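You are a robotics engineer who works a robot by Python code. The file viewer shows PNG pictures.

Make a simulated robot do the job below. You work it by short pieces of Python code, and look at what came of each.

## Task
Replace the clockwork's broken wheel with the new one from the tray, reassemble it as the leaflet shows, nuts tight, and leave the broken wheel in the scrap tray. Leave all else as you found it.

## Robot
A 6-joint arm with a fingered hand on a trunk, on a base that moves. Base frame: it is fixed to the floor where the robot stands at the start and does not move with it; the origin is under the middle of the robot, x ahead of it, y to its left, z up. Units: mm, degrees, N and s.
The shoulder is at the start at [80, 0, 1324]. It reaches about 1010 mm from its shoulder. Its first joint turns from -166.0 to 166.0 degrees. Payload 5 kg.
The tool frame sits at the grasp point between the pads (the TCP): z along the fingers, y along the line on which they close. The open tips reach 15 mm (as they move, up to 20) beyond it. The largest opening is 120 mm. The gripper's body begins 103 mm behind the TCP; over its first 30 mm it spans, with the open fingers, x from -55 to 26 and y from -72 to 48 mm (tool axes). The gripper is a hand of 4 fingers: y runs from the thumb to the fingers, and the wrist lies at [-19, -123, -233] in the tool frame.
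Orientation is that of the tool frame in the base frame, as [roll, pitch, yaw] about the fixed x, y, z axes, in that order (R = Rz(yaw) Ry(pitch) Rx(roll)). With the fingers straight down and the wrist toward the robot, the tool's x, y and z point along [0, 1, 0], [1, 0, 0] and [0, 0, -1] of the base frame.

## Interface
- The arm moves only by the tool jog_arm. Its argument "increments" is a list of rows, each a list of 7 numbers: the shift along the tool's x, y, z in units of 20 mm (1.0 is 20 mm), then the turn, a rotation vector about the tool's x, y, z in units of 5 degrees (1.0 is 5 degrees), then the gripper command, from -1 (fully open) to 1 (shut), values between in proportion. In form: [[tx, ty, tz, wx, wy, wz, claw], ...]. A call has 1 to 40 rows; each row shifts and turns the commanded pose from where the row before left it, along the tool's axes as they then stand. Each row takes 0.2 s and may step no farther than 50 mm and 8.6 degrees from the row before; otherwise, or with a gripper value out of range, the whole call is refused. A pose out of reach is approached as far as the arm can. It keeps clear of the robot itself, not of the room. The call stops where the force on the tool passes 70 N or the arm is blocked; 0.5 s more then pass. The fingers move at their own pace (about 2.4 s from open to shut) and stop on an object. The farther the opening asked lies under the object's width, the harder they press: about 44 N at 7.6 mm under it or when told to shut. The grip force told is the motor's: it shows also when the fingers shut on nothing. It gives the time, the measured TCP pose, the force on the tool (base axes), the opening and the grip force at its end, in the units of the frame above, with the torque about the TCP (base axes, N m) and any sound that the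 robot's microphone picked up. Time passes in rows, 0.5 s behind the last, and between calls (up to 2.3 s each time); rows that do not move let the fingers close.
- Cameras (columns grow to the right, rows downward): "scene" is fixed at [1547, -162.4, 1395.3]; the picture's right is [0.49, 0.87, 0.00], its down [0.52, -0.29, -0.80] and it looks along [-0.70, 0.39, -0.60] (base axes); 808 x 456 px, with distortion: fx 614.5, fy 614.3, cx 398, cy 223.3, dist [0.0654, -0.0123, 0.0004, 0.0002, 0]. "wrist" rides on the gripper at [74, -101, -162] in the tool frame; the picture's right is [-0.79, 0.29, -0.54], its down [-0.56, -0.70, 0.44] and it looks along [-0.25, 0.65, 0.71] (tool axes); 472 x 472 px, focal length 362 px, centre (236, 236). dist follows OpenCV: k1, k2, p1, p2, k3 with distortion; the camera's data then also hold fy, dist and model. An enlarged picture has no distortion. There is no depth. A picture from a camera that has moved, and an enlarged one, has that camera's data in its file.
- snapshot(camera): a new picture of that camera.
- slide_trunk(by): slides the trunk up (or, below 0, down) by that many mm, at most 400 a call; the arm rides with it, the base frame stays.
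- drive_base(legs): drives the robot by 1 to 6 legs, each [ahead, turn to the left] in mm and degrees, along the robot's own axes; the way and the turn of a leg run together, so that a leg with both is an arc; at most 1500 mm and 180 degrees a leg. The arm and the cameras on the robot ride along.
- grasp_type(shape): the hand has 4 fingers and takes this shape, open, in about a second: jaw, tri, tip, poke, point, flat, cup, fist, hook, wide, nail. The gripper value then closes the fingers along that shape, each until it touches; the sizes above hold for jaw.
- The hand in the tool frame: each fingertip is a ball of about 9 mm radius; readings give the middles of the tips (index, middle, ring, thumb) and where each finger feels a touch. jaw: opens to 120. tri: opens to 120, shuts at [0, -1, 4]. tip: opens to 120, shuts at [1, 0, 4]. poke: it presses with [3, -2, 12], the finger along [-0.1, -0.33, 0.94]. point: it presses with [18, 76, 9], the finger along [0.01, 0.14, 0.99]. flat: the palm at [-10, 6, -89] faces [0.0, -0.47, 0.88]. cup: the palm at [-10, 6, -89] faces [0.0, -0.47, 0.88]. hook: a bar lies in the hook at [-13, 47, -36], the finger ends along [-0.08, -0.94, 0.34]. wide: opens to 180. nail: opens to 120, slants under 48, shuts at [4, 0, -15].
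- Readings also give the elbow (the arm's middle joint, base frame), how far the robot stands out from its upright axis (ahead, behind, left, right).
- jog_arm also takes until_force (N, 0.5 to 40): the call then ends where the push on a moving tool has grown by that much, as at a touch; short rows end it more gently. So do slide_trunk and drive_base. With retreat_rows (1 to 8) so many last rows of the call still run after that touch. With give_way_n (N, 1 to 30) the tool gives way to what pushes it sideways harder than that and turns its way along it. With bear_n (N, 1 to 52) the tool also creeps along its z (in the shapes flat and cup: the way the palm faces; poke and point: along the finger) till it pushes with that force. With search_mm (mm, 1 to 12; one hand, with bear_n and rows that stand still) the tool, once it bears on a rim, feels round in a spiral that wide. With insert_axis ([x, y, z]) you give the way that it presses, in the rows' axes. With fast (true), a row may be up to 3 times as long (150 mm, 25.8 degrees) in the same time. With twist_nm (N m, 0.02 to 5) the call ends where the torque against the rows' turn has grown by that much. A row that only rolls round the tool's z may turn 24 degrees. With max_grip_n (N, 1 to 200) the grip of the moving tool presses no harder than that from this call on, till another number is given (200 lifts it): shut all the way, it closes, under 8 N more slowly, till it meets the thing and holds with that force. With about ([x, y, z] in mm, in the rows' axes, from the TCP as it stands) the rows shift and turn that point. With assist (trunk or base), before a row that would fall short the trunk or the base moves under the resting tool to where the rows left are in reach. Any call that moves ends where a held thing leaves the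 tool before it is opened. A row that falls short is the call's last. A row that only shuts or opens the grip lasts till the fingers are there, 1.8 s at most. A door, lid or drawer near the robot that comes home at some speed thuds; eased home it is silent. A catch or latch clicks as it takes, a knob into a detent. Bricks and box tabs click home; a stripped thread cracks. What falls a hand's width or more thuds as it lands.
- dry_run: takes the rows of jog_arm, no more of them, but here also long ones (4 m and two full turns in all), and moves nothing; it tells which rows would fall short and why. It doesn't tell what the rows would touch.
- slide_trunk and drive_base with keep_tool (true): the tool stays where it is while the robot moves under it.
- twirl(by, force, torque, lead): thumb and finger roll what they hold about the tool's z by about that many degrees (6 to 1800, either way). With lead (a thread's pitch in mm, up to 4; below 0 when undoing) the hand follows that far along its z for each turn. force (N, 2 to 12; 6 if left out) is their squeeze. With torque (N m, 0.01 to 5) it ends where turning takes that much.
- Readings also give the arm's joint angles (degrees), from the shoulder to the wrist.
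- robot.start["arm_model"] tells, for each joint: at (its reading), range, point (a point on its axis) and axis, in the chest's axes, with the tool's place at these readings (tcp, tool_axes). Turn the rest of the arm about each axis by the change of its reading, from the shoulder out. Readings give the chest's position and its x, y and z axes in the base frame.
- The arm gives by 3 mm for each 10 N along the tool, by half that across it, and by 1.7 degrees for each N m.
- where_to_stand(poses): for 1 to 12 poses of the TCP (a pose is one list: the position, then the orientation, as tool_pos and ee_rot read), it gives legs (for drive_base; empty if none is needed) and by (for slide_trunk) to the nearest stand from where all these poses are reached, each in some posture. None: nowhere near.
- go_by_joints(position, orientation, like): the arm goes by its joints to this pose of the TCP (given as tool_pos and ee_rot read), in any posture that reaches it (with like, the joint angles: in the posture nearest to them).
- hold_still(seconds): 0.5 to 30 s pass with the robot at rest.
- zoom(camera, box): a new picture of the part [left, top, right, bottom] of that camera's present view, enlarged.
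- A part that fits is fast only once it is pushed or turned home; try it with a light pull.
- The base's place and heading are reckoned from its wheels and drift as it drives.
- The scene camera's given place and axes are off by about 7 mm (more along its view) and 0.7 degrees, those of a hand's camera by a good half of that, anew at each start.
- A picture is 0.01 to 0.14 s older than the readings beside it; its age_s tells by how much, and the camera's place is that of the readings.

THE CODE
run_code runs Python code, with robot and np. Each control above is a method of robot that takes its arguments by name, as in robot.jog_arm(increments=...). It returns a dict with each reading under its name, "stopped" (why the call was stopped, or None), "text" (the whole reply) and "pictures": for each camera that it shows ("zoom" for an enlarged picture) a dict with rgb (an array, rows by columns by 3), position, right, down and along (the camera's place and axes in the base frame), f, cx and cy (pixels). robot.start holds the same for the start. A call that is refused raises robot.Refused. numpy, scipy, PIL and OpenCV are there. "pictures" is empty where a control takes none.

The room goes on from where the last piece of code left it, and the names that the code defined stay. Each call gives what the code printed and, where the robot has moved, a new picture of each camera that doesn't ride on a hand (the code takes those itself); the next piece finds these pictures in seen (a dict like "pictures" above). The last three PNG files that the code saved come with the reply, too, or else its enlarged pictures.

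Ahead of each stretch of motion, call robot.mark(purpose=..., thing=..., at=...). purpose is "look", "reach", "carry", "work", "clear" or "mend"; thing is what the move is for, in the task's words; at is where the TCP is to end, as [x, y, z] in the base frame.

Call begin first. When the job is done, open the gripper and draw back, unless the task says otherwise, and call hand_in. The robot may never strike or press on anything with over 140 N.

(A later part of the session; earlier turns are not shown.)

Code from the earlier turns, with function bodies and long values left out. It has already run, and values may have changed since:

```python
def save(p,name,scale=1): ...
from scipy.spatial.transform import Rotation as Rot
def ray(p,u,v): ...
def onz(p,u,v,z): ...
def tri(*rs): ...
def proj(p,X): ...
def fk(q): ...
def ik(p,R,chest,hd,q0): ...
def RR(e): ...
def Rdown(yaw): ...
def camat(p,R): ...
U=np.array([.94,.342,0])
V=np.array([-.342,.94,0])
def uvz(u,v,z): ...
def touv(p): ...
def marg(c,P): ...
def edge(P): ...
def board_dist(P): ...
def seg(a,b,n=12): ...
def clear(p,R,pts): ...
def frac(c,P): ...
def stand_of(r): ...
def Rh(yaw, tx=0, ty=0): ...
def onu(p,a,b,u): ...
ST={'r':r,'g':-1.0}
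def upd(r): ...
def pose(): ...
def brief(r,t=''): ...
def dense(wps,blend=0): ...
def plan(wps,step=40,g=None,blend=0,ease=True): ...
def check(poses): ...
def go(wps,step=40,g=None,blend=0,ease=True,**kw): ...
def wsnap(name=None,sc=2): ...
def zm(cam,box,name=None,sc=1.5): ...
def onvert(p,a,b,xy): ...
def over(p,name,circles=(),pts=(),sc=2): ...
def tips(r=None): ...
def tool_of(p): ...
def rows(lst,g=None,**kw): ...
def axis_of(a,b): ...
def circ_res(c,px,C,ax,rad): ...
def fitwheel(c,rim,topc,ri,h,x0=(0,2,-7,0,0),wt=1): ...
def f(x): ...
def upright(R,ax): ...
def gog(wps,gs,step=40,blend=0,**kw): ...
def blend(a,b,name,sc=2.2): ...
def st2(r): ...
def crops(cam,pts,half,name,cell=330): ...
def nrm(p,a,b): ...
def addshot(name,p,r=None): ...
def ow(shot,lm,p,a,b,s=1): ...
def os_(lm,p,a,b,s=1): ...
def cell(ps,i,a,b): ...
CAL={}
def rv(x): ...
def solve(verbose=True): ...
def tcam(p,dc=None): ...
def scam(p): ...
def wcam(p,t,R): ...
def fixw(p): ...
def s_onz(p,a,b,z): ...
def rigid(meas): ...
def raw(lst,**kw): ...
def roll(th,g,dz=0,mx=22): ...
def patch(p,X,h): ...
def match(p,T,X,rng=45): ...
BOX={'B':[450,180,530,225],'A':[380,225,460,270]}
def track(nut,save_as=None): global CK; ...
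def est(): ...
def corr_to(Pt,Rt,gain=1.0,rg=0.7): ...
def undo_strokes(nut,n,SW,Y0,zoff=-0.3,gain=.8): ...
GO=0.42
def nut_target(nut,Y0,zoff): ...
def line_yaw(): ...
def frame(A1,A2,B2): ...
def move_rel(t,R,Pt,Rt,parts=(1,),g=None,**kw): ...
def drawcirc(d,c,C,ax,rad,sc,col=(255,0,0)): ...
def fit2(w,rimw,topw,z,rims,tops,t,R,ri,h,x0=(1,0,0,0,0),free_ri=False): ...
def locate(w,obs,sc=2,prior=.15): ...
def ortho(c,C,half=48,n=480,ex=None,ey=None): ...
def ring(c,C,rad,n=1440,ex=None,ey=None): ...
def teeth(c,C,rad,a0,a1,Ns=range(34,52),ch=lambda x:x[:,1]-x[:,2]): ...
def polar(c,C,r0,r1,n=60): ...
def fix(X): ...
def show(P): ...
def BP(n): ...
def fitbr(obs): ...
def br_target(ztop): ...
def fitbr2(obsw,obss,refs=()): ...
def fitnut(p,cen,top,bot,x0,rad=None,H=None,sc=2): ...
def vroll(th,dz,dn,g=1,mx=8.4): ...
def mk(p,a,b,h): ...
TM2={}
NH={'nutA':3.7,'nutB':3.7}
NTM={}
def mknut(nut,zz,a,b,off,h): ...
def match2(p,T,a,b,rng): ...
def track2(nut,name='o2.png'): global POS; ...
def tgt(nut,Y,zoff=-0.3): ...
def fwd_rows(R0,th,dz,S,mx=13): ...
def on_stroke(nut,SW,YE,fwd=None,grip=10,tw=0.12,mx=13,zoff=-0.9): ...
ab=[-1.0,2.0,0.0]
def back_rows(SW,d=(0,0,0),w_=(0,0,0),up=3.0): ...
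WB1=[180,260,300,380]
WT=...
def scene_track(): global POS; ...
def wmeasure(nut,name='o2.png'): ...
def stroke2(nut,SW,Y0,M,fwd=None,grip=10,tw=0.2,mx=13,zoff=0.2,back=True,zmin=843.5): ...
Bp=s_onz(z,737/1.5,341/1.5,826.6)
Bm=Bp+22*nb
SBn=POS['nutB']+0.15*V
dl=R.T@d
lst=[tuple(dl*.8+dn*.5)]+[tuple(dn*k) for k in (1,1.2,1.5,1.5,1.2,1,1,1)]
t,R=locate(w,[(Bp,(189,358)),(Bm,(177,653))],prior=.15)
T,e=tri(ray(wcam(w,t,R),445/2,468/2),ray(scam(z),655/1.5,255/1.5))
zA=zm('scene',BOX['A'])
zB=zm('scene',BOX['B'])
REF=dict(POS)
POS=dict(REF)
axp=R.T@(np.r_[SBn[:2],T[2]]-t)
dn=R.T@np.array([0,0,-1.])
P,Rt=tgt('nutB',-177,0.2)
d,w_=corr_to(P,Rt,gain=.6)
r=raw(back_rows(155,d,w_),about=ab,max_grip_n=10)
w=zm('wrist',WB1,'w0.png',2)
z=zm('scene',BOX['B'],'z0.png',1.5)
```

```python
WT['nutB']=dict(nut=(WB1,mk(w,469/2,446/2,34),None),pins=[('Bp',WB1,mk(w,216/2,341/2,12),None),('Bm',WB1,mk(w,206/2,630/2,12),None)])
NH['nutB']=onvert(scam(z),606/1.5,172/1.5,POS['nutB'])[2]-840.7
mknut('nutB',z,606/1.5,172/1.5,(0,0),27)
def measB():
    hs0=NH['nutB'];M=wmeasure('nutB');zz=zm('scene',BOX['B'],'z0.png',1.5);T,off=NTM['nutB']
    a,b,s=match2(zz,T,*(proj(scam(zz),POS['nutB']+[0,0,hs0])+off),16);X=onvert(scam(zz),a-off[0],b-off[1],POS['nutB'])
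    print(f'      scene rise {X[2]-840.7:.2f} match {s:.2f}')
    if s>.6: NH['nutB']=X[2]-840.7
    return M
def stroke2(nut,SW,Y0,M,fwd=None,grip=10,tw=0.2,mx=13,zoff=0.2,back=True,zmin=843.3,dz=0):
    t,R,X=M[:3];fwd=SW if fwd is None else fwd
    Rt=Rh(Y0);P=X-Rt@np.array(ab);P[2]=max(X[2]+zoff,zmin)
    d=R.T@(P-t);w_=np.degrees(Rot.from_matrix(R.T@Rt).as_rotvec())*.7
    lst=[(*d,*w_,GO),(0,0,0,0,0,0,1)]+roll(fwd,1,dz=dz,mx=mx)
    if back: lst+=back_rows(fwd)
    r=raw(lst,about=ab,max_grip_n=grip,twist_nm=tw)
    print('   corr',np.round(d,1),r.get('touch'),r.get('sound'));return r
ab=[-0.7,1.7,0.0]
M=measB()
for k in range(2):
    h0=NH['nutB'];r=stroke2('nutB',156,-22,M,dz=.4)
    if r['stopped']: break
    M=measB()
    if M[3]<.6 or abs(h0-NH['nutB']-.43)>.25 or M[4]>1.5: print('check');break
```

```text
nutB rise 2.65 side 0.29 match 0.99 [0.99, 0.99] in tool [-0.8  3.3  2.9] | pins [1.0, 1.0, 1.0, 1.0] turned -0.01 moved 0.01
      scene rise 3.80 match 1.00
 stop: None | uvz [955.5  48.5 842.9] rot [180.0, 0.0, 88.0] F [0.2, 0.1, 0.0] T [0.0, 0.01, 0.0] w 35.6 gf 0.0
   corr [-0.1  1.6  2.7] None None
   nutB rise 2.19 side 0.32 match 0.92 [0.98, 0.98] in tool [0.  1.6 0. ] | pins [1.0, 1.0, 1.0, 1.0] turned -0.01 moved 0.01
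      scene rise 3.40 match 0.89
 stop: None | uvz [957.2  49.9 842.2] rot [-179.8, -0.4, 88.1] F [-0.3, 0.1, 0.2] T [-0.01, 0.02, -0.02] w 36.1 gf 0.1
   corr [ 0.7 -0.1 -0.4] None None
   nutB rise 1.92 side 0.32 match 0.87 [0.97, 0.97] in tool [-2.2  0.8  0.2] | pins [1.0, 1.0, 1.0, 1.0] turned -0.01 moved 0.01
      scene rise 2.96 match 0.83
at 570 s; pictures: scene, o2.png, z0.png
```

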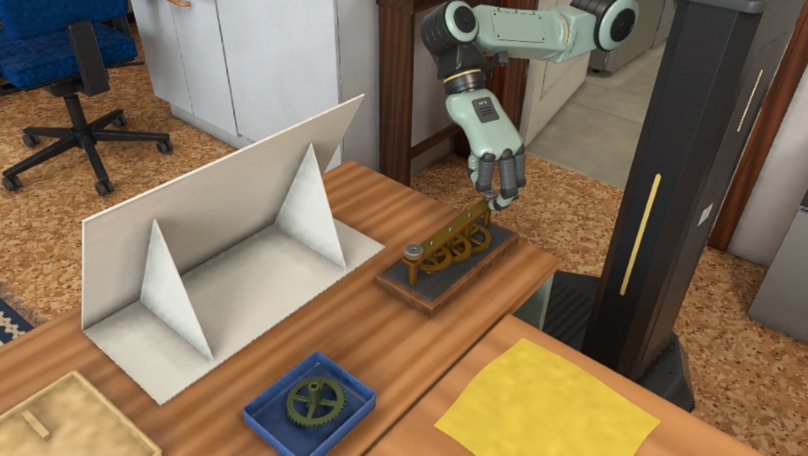

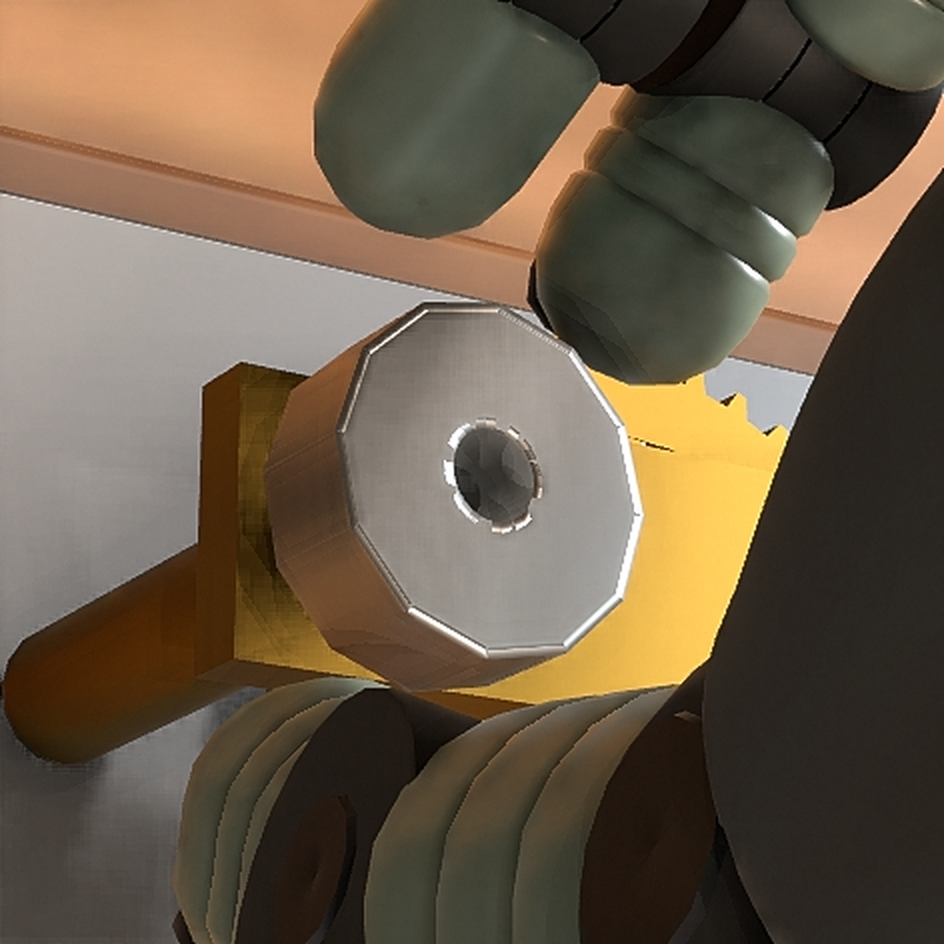

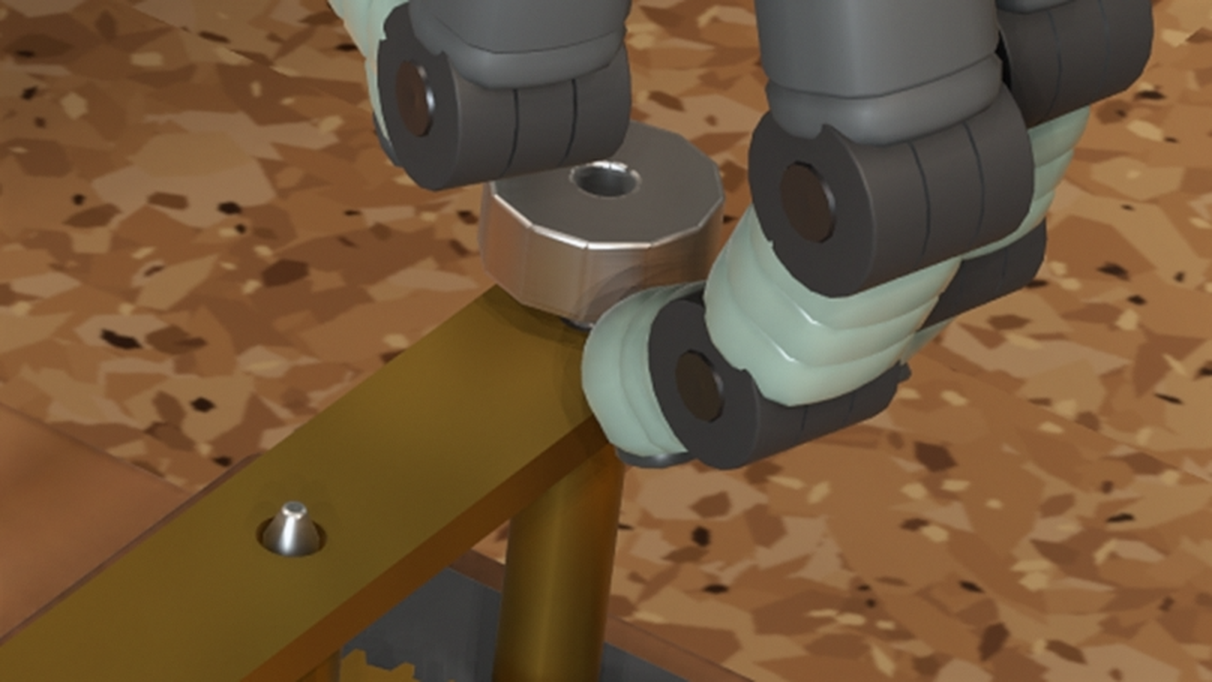

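```python
_measB=measB
def measB():
    t,R,X,s,mv=_measB();o=t+R@CAL['wp'];X=o+(X-o)*(840.7+NH['nutB']-o[2])/(X[2]-o[2]);print('      in tool',np.round(R.T@(X-t),1))
    return t,R,X,s,mv
ab=[-0.6,1.5,0.0]
M=measB()
for k in range(6):
    h0=NH['nutB'];r=stroke2('nutB',156,-22,M,dz=.3*(h0>2.4))
    if r['stopped']: break
    M=measB()
    if M[3]<.6 or abs(h0-NH['nutB']-.43)>.25 or M[4]>1.5 or NH['nutB']<.7: print('check');break
```

```text
nutB rise 1.92 side 0.33 match 0.88 [0.97, 0.97] in tool [-2.2  0.8  0.2] | pins [1.0, 1.0, 1.0, 1.0] turned -0.01 moved 0.00
      scene rise 2.94 match 0.84
      in tool [-1.7  0.2 -0.8]
 stop: None | uvz [955.4  50.7 842.9] rot [179.9, 0.2, 88.1] F [0.0, -0.3, 1.3] T [0.03, 0.02, 0.02] w 35.8 gf 0.2
   corr [-1.1 -1.3 -1. ] None None
   nutB rise 1.53 side 0.32 match 0.91 [0.99, 0.95] in tool [-1.7  2.6  1.5] | pins [1.0, 1.0, 1.0, 1.0] turned -0.01 moved 0.01
      scene rise 2.54 match 0.93
      in tool [-1.2  2.   0.5]
 stop: None | uvz [955.2  47.3 843.3] rot [180.0, -0.2, 87.9] F [0.5, 0.2, 0.2] T [-0.02, 0.02, 0.01] w 35.8 gf 0.0
   corr [-0.6  0.5  0.3] None None
   nutB rise 1.02 side 0.30 match 0.92 [0.97, 0.97] in tool [0.1 1.8 1.8] | pins [1.0, 1.0, 1.0, 1.0] turned -0.01 moved 0.01
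      scene rise 2.17 match 0.90
      in tool [0.7 1.1 0.6]
 stop: stopped in row 20: the torque grew by the amount asked; the commanded pose is now the measured one | uvz [960.3  45.9 845.1] rot [179.8, 0.9, -50.3] F [1.0, -0.1, -0.2] T [0.08, -0.01, -0.01] w 34.2 gf 0.0
   corr [ 1.3 -0.4  0.2] None None
at 593 s; pictures: scene, o2.png, z0.png
```

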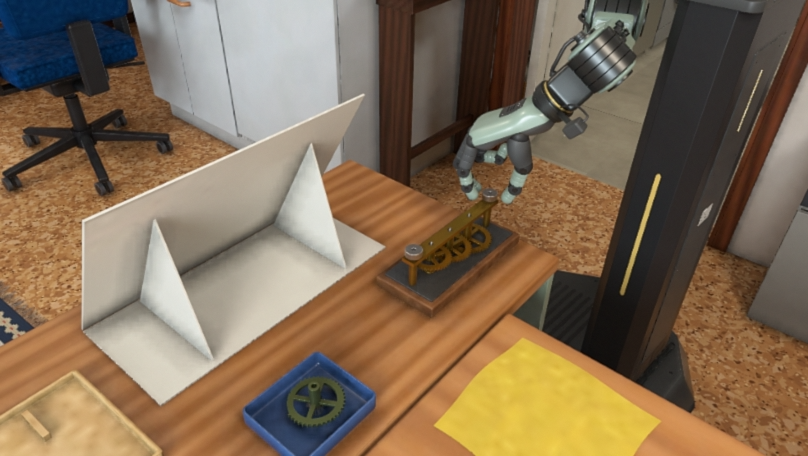

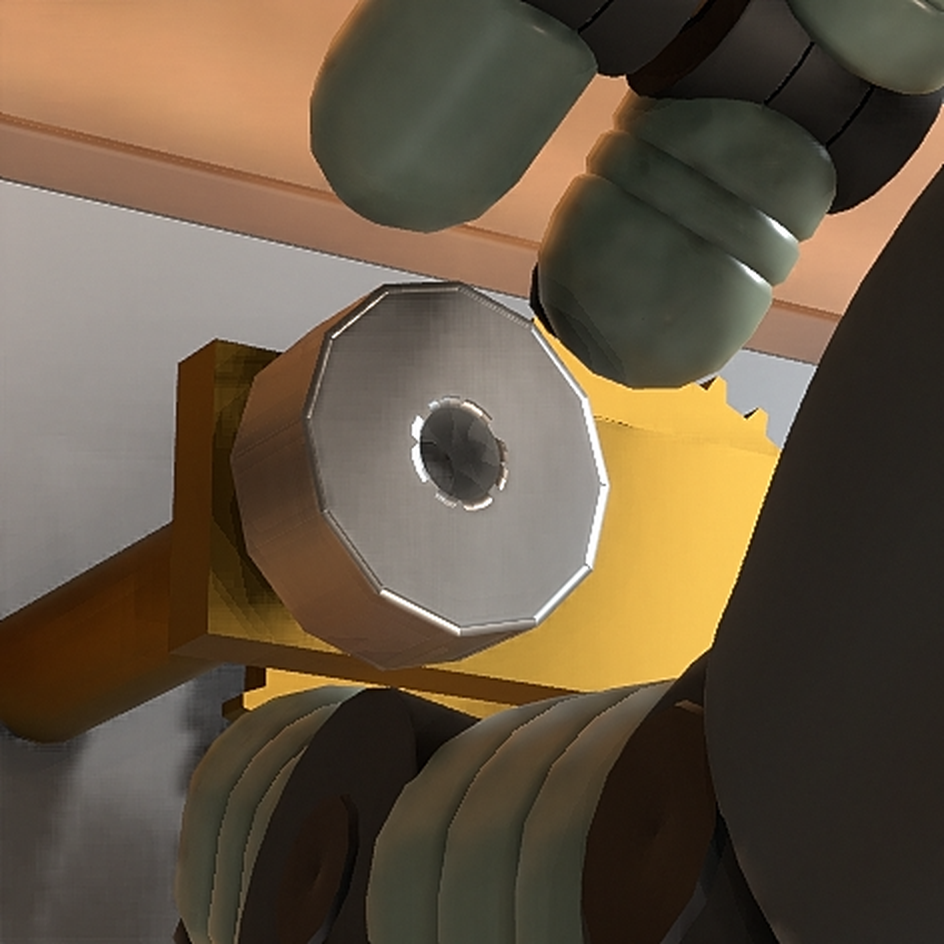

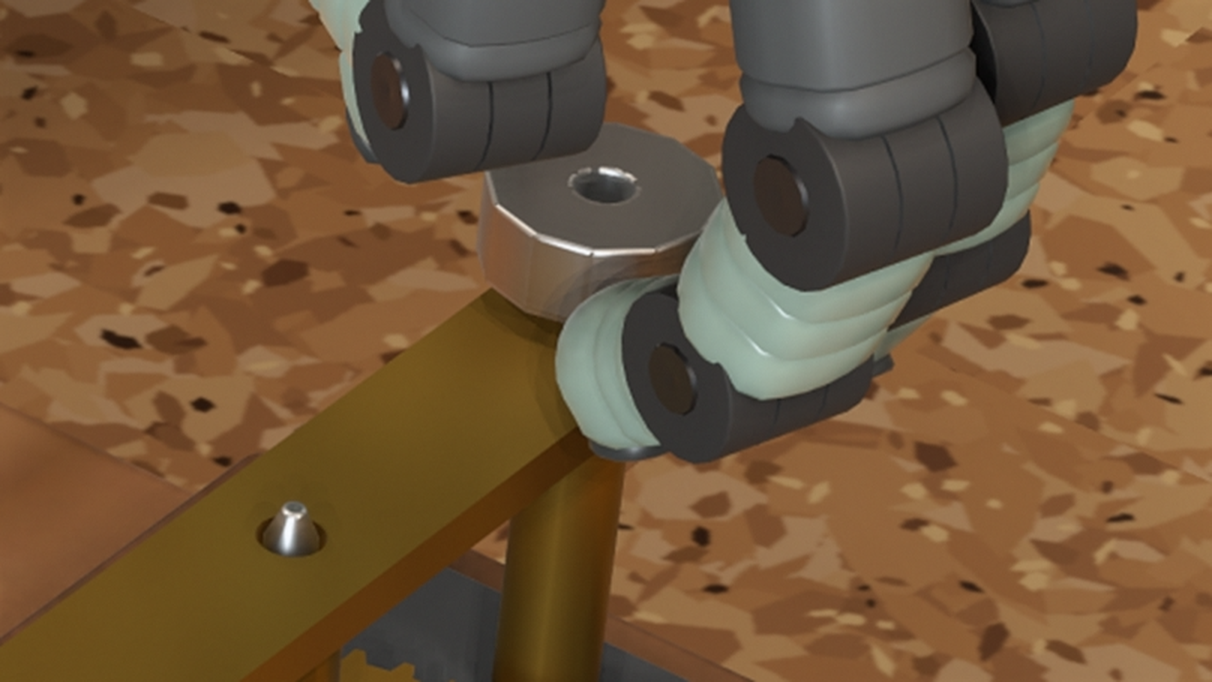

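```python
print(scene_track());NH['nutB']-=.42
t,R=est();y=np.degrees(np.arctan2((R[:,1]@V),(R[:,1]@U)));print(y)
P,Rt=tgt('nutB',y,0.2);P[2]=843.3+3;d,w_=corr_to(P,Rt,gain=.8);print(d,w_)
back=roll(-(-22-y),GO);back[-1]=(0,0,1.5,0,0,back[-1][5],GO);back[-2]=(0,0,1.5,0,0,back[-2][5],GO)
r=raw([(*d,*w_,GO)]+back,about=ab,max_grip_n=10);print(r.get('touch'))
M=measB()
```

```text
([1.0, 1.0, 1.0, 0.99], np.float64(-0.009123619303289563), np.float64(0.010341564611768297))
-160.1639577783687
[-2.3  0.9 -1.7] [ 0.2  0.6 -0. ]
 stop: None | uvz [954.   51.1 845.4] rot [179.6, 0.2, 88.1] F [-0.4, 0.5, -0.6] T [-0.01, -0.04, -0.01] w 34.2 gf 0.0
None
   nutB rise 0.73 side 0.35 match 0.90 [0.99, 0.94] in tool [-2.3  3.9  4.1] | pins [1.0, 1.0, 1.0, 1.0] turned -0.01 moved 0.01
      scene rise 1.77 match 0.96
      in tool [-1.8  3.2  3.1]
at 596 s; pictures: scene, o2.png, z0.png
```

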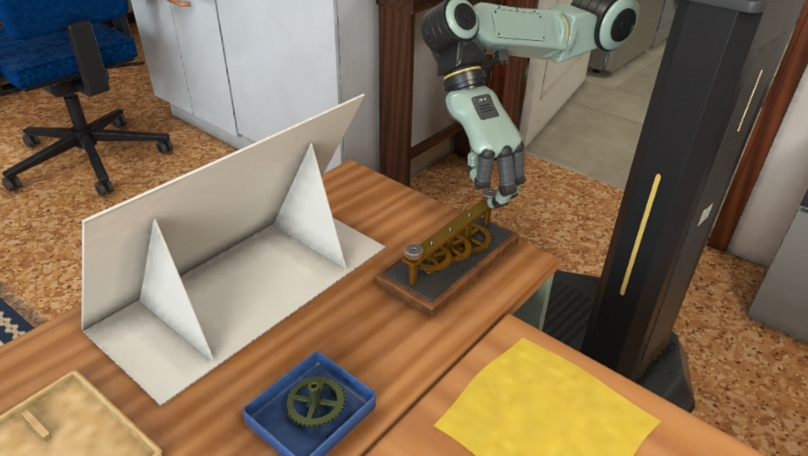

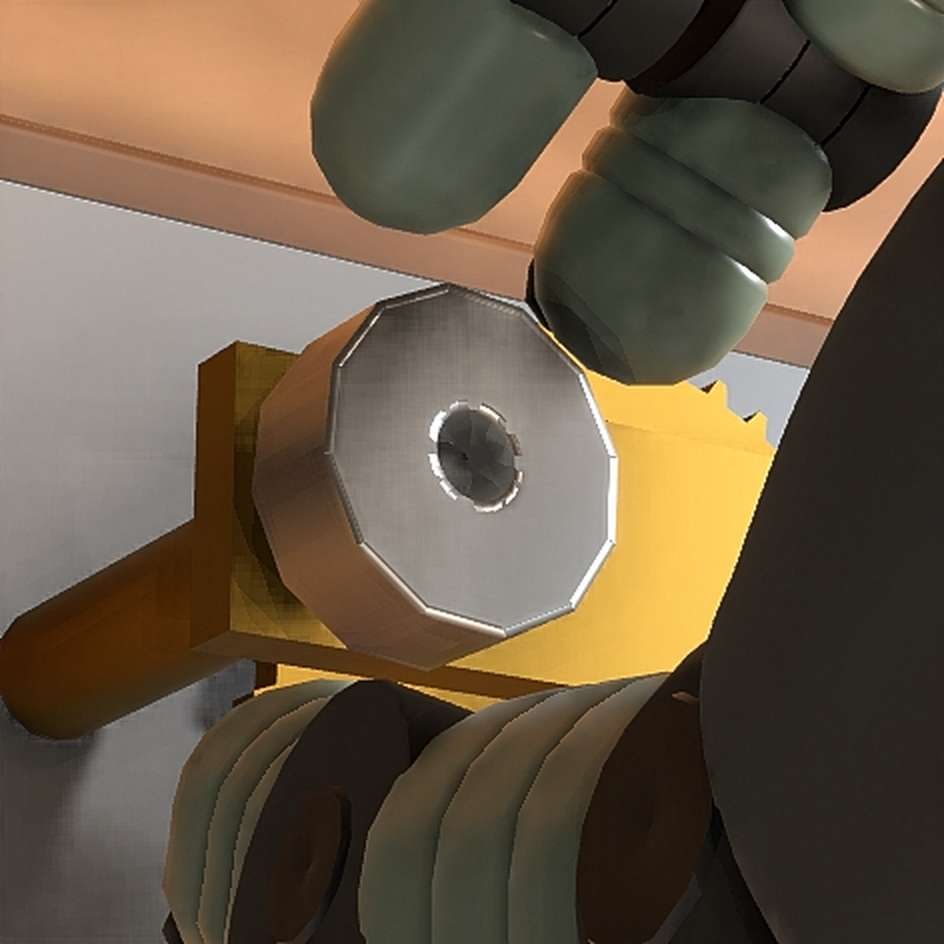

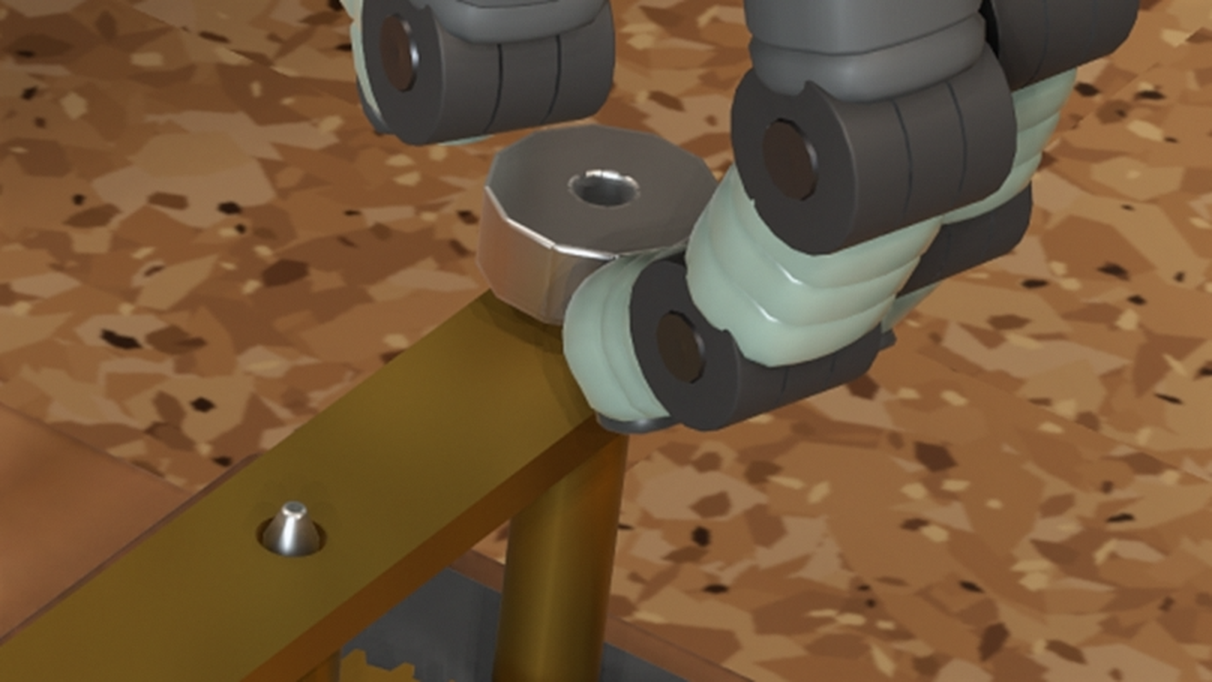

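```python
for k in range(3):
    h0=NH['nutB'];r=stroke2('nutB',156,-22,M,tw=.4,zmin=843.0)
    if r['stopped']: break
    M=measB()
    if M[3]<.6 or abs(h0-NH['nutB']-.43)>.25 or M[4]>1.5 or NH['nutB']<.7: print('check');break
```

```text
stop: None | uvz [955.4  47.8 840.6] rot [-179.8, 0.2, 87.9] F [-0.8, 0.2, -0.1] T [0.01, 0.0, 0.01] w 33.9 gf 0.1
   corr [-1.2  1.7  2.6] None None
   nutB rise 0.24 side 0.27 match 0.87 [0.96, 0.92] in tool [0.3 1.2 1. ] | pins [1.0, 1.0, 1.0, 1.0] turned -0.01 moved 0.01
      scene rise 1.35 match 0.88
      in tool [ 0.9  0.5 -0.1]
 stop: None | uvz [954.7  52.4 844.5] rot [-179.9, -0.1, 87.8] F [0.4, -1.1, 0.1] T [0.0, 0.01, -0.01] w 33.2 gf 0.0
   corr [ 1.5 -1.  -1. ] None None
   nutB rise -0.06 side 0.32 match 0.85 [0.98, 0.93] in tool [-3.2  4.8  3.6] | pins [1.0, 1.0, 1.0, 1.0] turned -0.01 moved 0.02
      scene rise 0.97 match 0.95
      in tool [-2.7  4.1  2.6]
 stop: None | uvz [955.2  47.9 841. ] rot [179.9, -0.1, 88.2] F [-0.3, 0.1, 0.2] T [0.01, -0.01, 0.01] w 35.3 gf 0.1
   corr [-2.1  2.6  1.3] None None
   nutB rise -0.61 side 0.25 match 0.85 [0.97, 0.9] in tool [0.5 1.2 2.2] | pins [1.0, 1.0, 1.0, 1.0] turned -0.01 moved 0.02
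      scene rise 0.54 match 0.90
      in tool [1.  0.5 1. ]
check
at 620 s; pictures: scene, o2.png, z0.png
```

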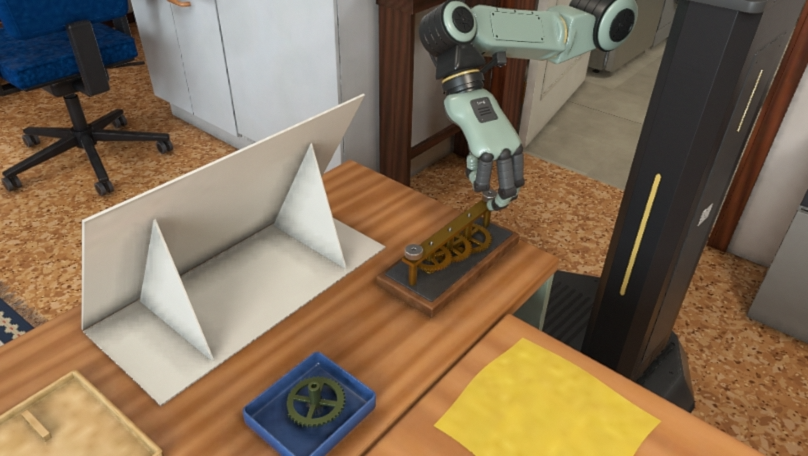

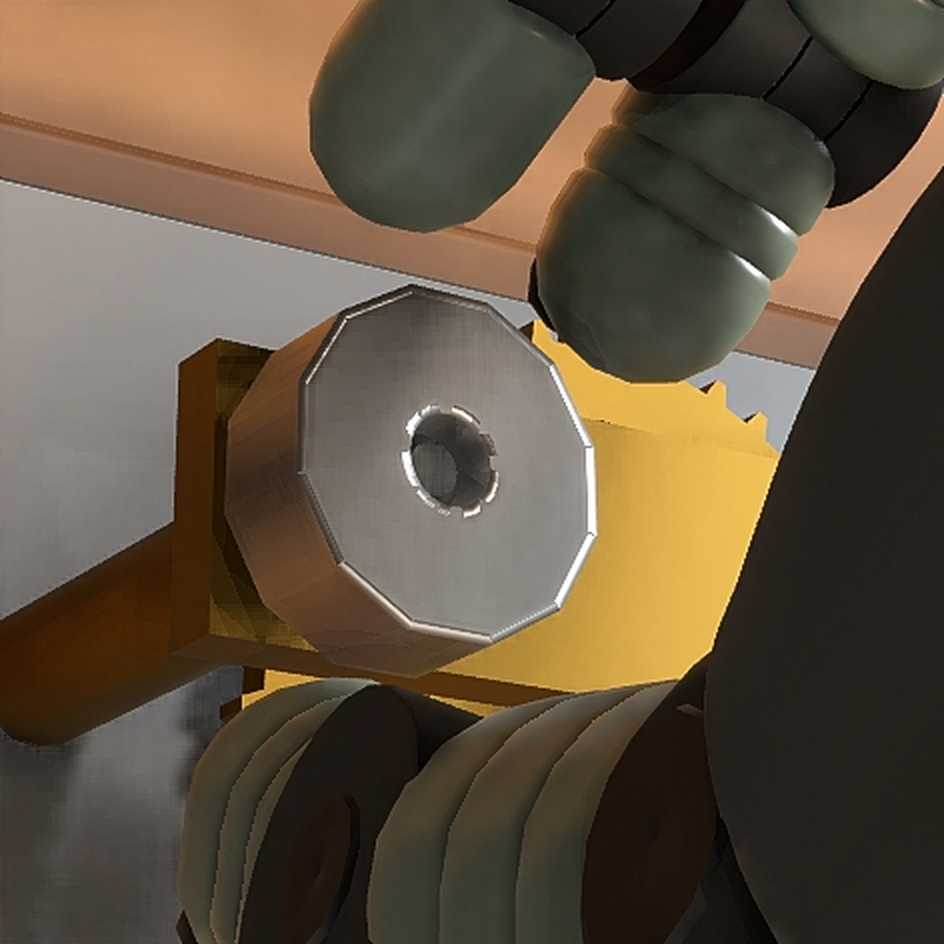

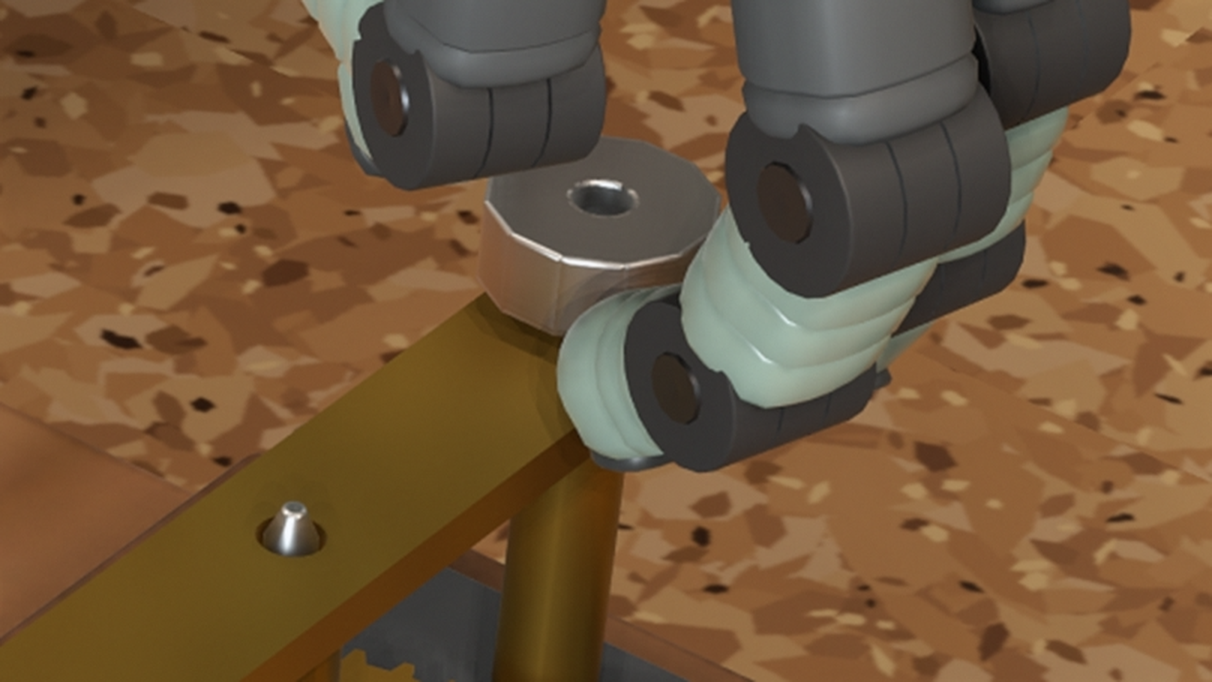

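```python
def firm(M,gain=.65,fwd=156):
    t,R,X=M[:3];Rt=Rh(-22);P=X-Rt@np.array(ab);P[2]=842.8
    d=R.T@(P-t)*gain;w_=np.degrees(Rot.from_matrix(R.T@Rt).as_rotvec())*.7
    r=raw([(*d,*w_,GO),(0,0,0,0,0,0,1)]+roll(fwd,1,mx=9),about=ab,max_grip_n=20,twist_nm=.2)
    print('   corr',np.round(d,1),r.get('touch'),r.get('sound'),scene_track());return r
r=firm(M)
w=zm('wrist',WB1,'w0.png',2);z=zm('scene',BOX['B'],'z0.png',1.5)
```

```text
stop: None | uvz [958.1  47.5 841.4] rot [179.5, -0.2, -68.3] F [-3.4, 2.1, -0.9] T [-0.03, 0.03, 0.04] w 15.6 gf 20.1
   corr [ 1.  -0.7 -0.4] [[6.5, 9.4, 4.1], [-7.1, 13.5, 3.8], None, [-0.6, -10.8, 3.6]] None ([0.99, 1.0, 1.0, 1.0], np.float64(0.025114337964242877), np.float64(0.07981555483784541))
at 625 s; pictures: scene, w0.png, z0.png
```

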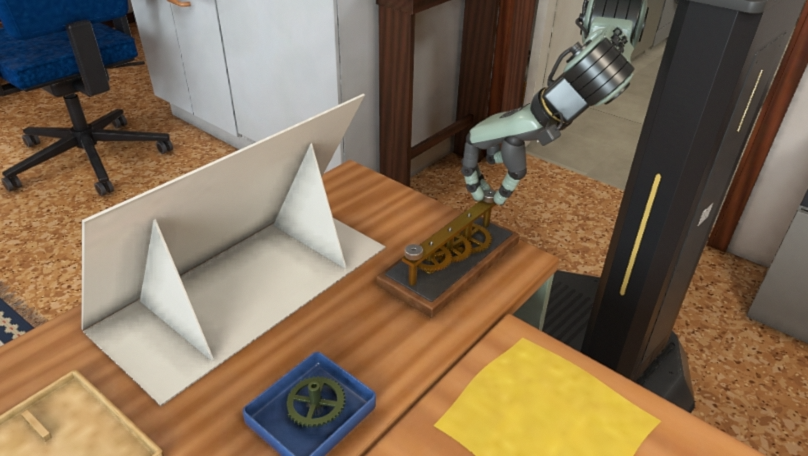

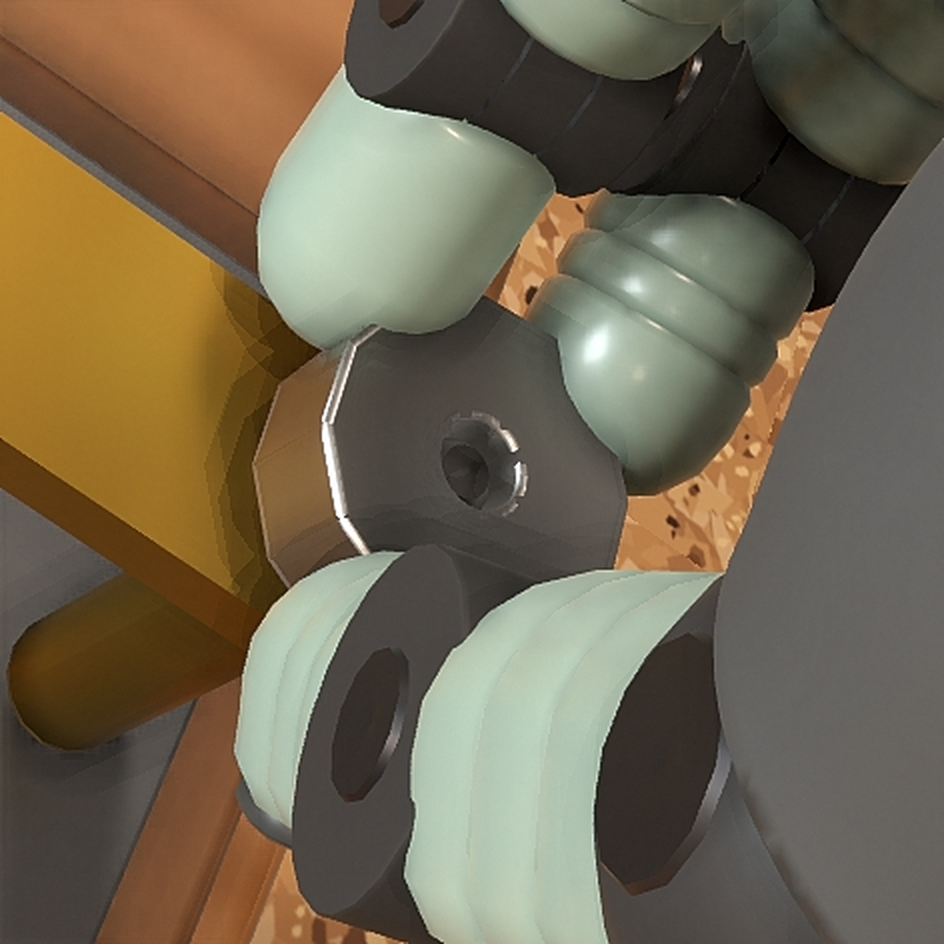

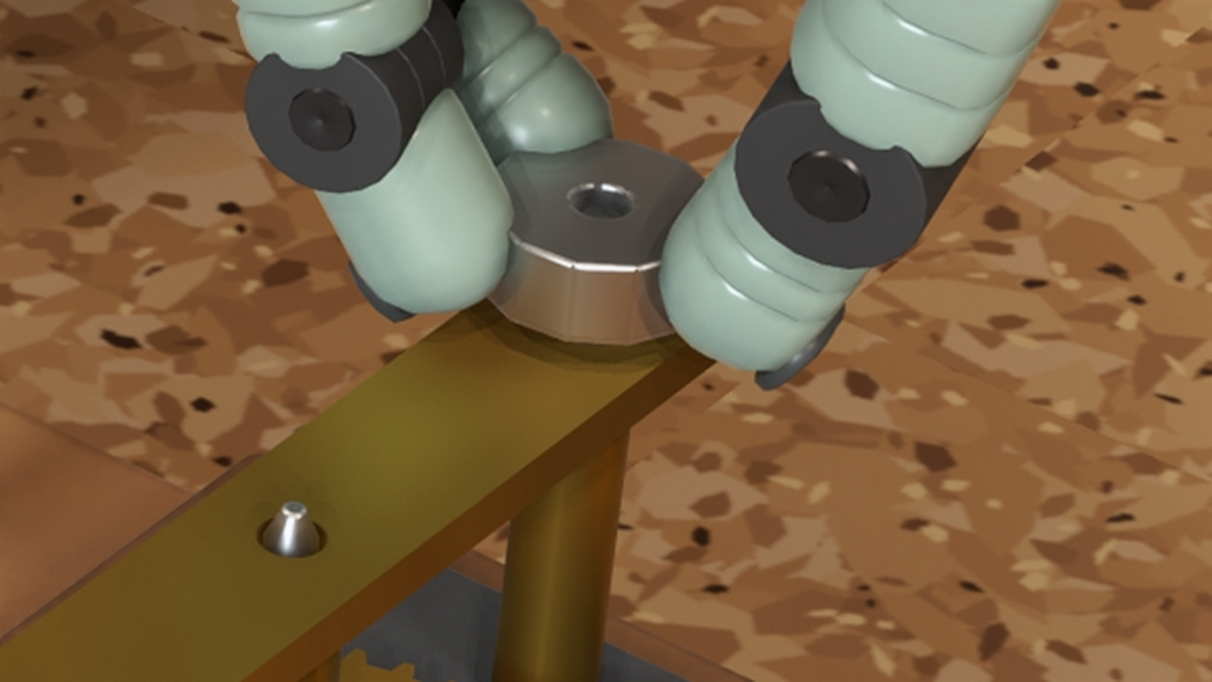

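```python
r=raw(back_rows(156),about=ab,max_grip_n=20);NH['nutB']-=.42
M=measB()
r=firm(M)
w=zm('wrist',WB1,'w0.png',2);z=zm('scene',BOX['B'],'z1.png',1.5)
```

```text
stop: None | uvz [956.   50.1 842.1] rot [-179.7, 0.2, 87.9] F [-1.2, 0.3, 0.1] T [-0.01, 0.0, -0.03] w 34.1 gf 0.1
   nutB rise -0.92 side 0.36 match 0.87 [0.97, 0.73] in tool [-1.5  2.   2.9] | pins [0.99, 0.99, 1.0, 1.0] turned -0.01 moved 0.07
      scene rise 0.23 match 0.90
      in tool [-0.9  1.3  1.8]
 stop: None | uvz [955.8  42.6 844.4] rot [179.7, -0.7, -68.2] F [-2.2, -9.6, 0.6] T [-0.06, -0.02, 0.12] w 10.2 gf 20.2
   corr [-0.2 -0.2 -0.1] [None, [-12.7, 10.3, 5.7], None, None] None ([0.98, 1.0, 0.99, 0.99], np.float64(-0.890814023114393), np.float64(5.3982552867118345))
at 634 s; pictures: scene, z0.png, w0.png, z1.png
```

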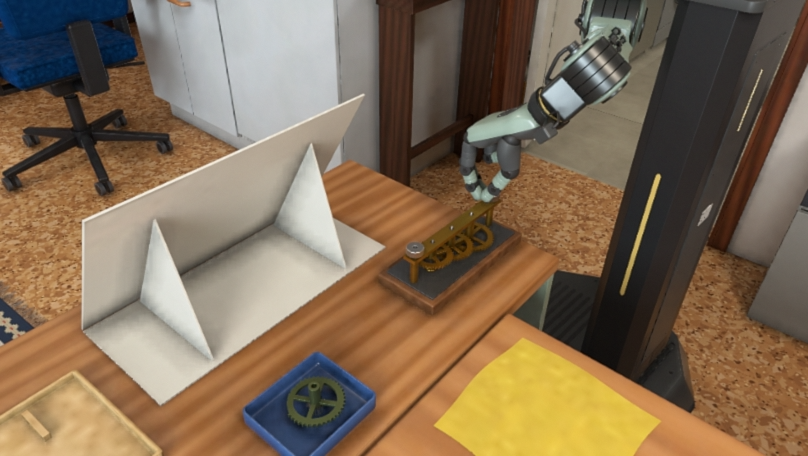

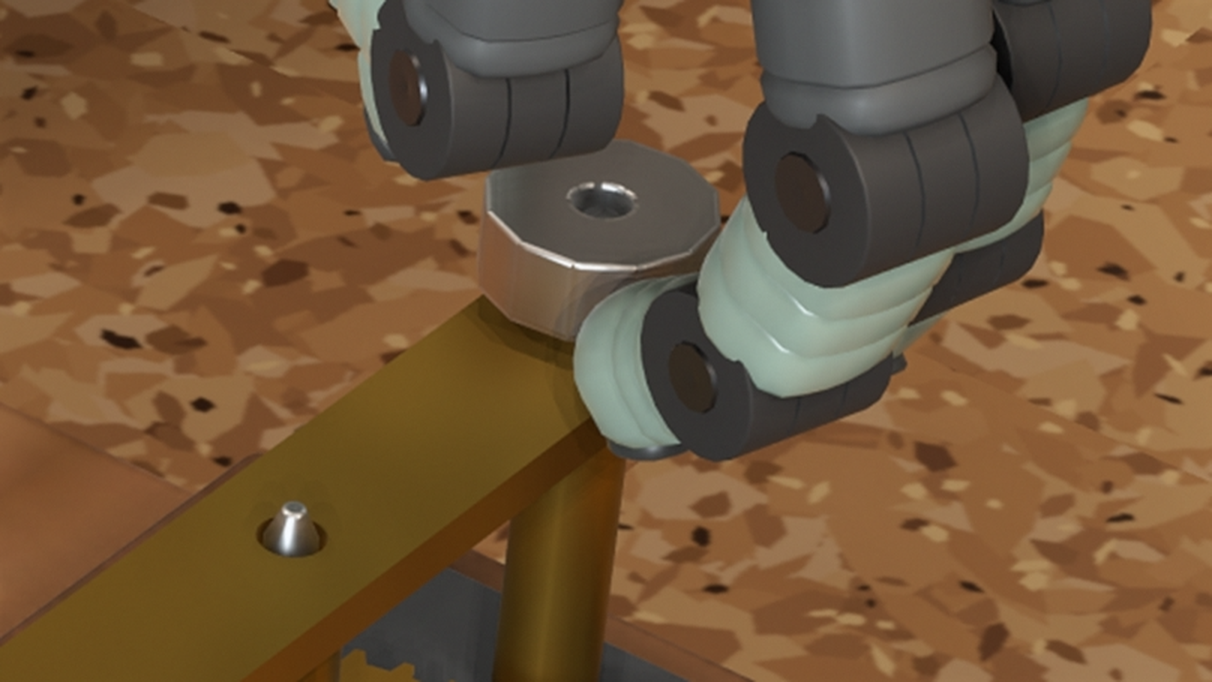

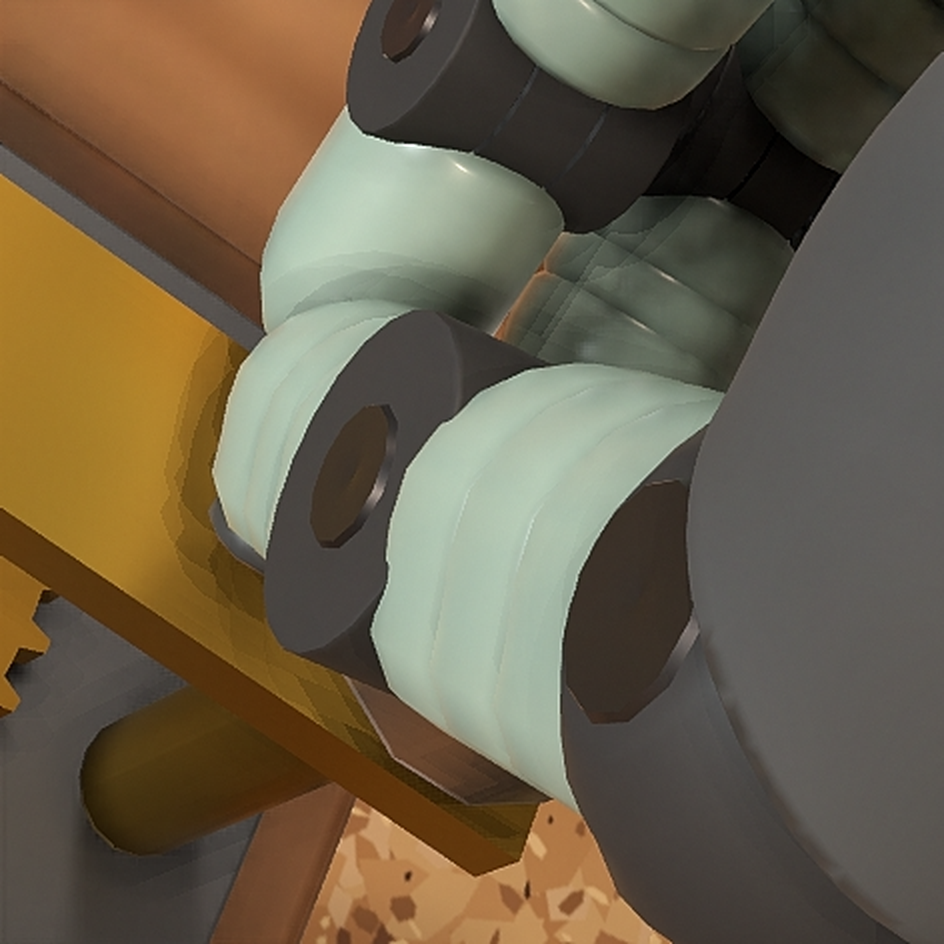

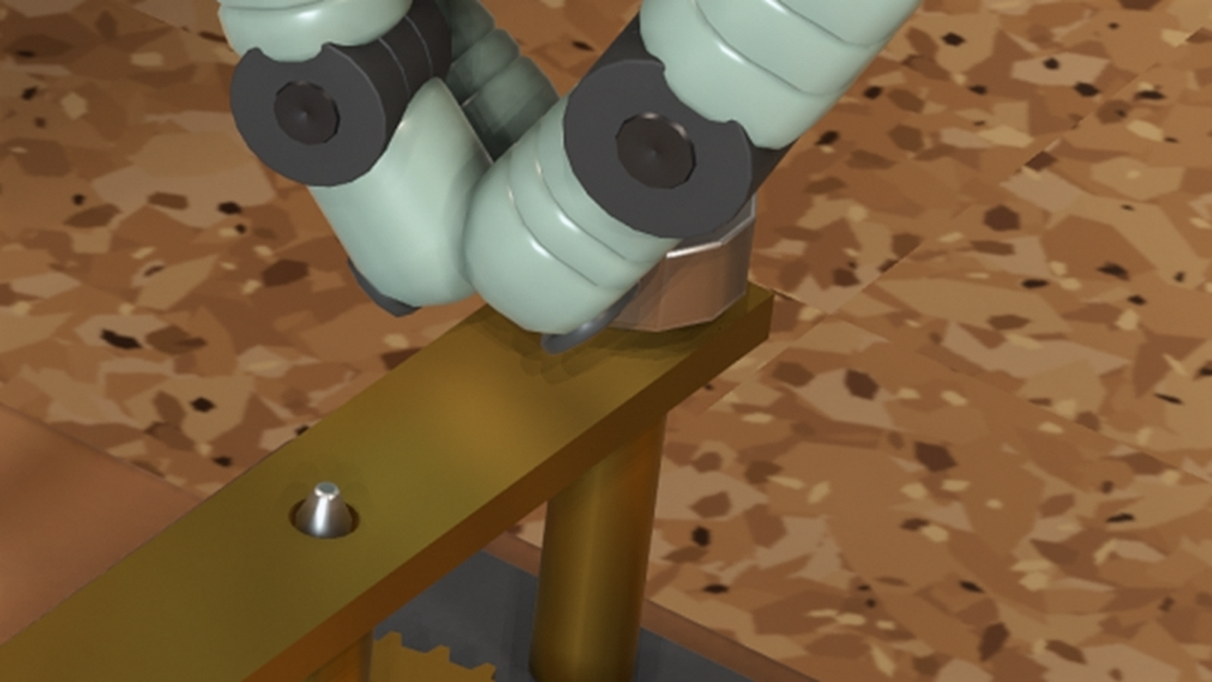

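```python
print(ST['r']['text']);t,R=est();print('nut in tool',R.T@(POS['nutB']-t),touv(POS['nutB']),touv(POS['nutA']))
```

```text
time: 634.5
tool_pos: [883.4, 366.7, 844.4]
ee_rot: [179.7, -0.7, -68.2]
wrist_force: [-2.2, -9.6, 0.6]
ft_torque: [-0.06, -0.02, 0.12]
width: 10.2
finger_force: 20.2
shape: tri
fingertips: [[10.1, 9.9, 3.3], [-10.8, 16.8, 5.8], [-32.6, -4.9, -76.4], [9.0, -3.7, 0.7]]
touch: [-, [-12.7, 10.3, 5.7], -, -]
joint angles: [-113.6, 1.5, 0.0, 101.7, -38.3, -110.6, 96.4]
elbow: [776.6, 696.1, 1035.4]
joints allow a turn about the tool's z of: [0.0, -190.0]
trunk travel left (down, up): [-722.0, 118.0]
robot x, y, heading: [821.7, 755.8, -164.1]
stands out: [296.0, 296.0, 468.0, 338.0]
chest position: [818.5, 755.0, 1442.3]
chest axes: [[-0.9618, -0.2739, -0.0005], [0.2739, -0.9618, -0.001], [-0.0002, -0.0011, 1.0]]
nut in tool [-11.1  -3.    3.3] [958.   52.3 840.7] [ 953.4 -143.3  840.7]
at 634 s; pictures: none, as the robot has not moved
```

```python
robot.mark(purpose='mend',thing='far nut',at=[float(x) for x in POS['nutB']+[0,0,2]])
Rt=Rh(-158);P=POS['nutB']-Rt@np.array(ab);P[2]=843.5
d=R.T@(P-t);d[0]+=1.2;print(d)
r=raw([(0,0,0,0,0,0,.36),(d[0]*.5,d[1]*.5,-1.5,0,0,0,.36),(d[0]*.5,d[1]*.5,0,0,0,0,.36),(0,0,d[2]+1.5,0,0,-10,.36),(0,0,0,0,0,-10,.36)],max_grip_n=20);print(r.get('touch'),r['fingertips'],scene_track())
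w=zm('wrist',WB1,'w0.png',2);z=zm('scene',BOX['B'],'z0.png',1.5)
```

```text
[-9.8 -4.6  0.5]
 stop: None | uvz [963.6  57.7 842.2] rot [-179.8, 0.0, -48.1] F [0.4, -0.5, 0.6] T [-0.02, 0.03, 0.03] w 37.7 gf 0.0
None [[12.1, 27.7, 4.9], [-11.0, 27.2, 4.9], [-33.1, -9.2, -66.5], [0.2, -29.8, 4.6]] ([0.99, 0.99, 0.99, 0.99], np.float64(-2.057816511053095), np.float64(3.505849544657832))
at 637 s; pictures: scene, w0.png, z0.png
```

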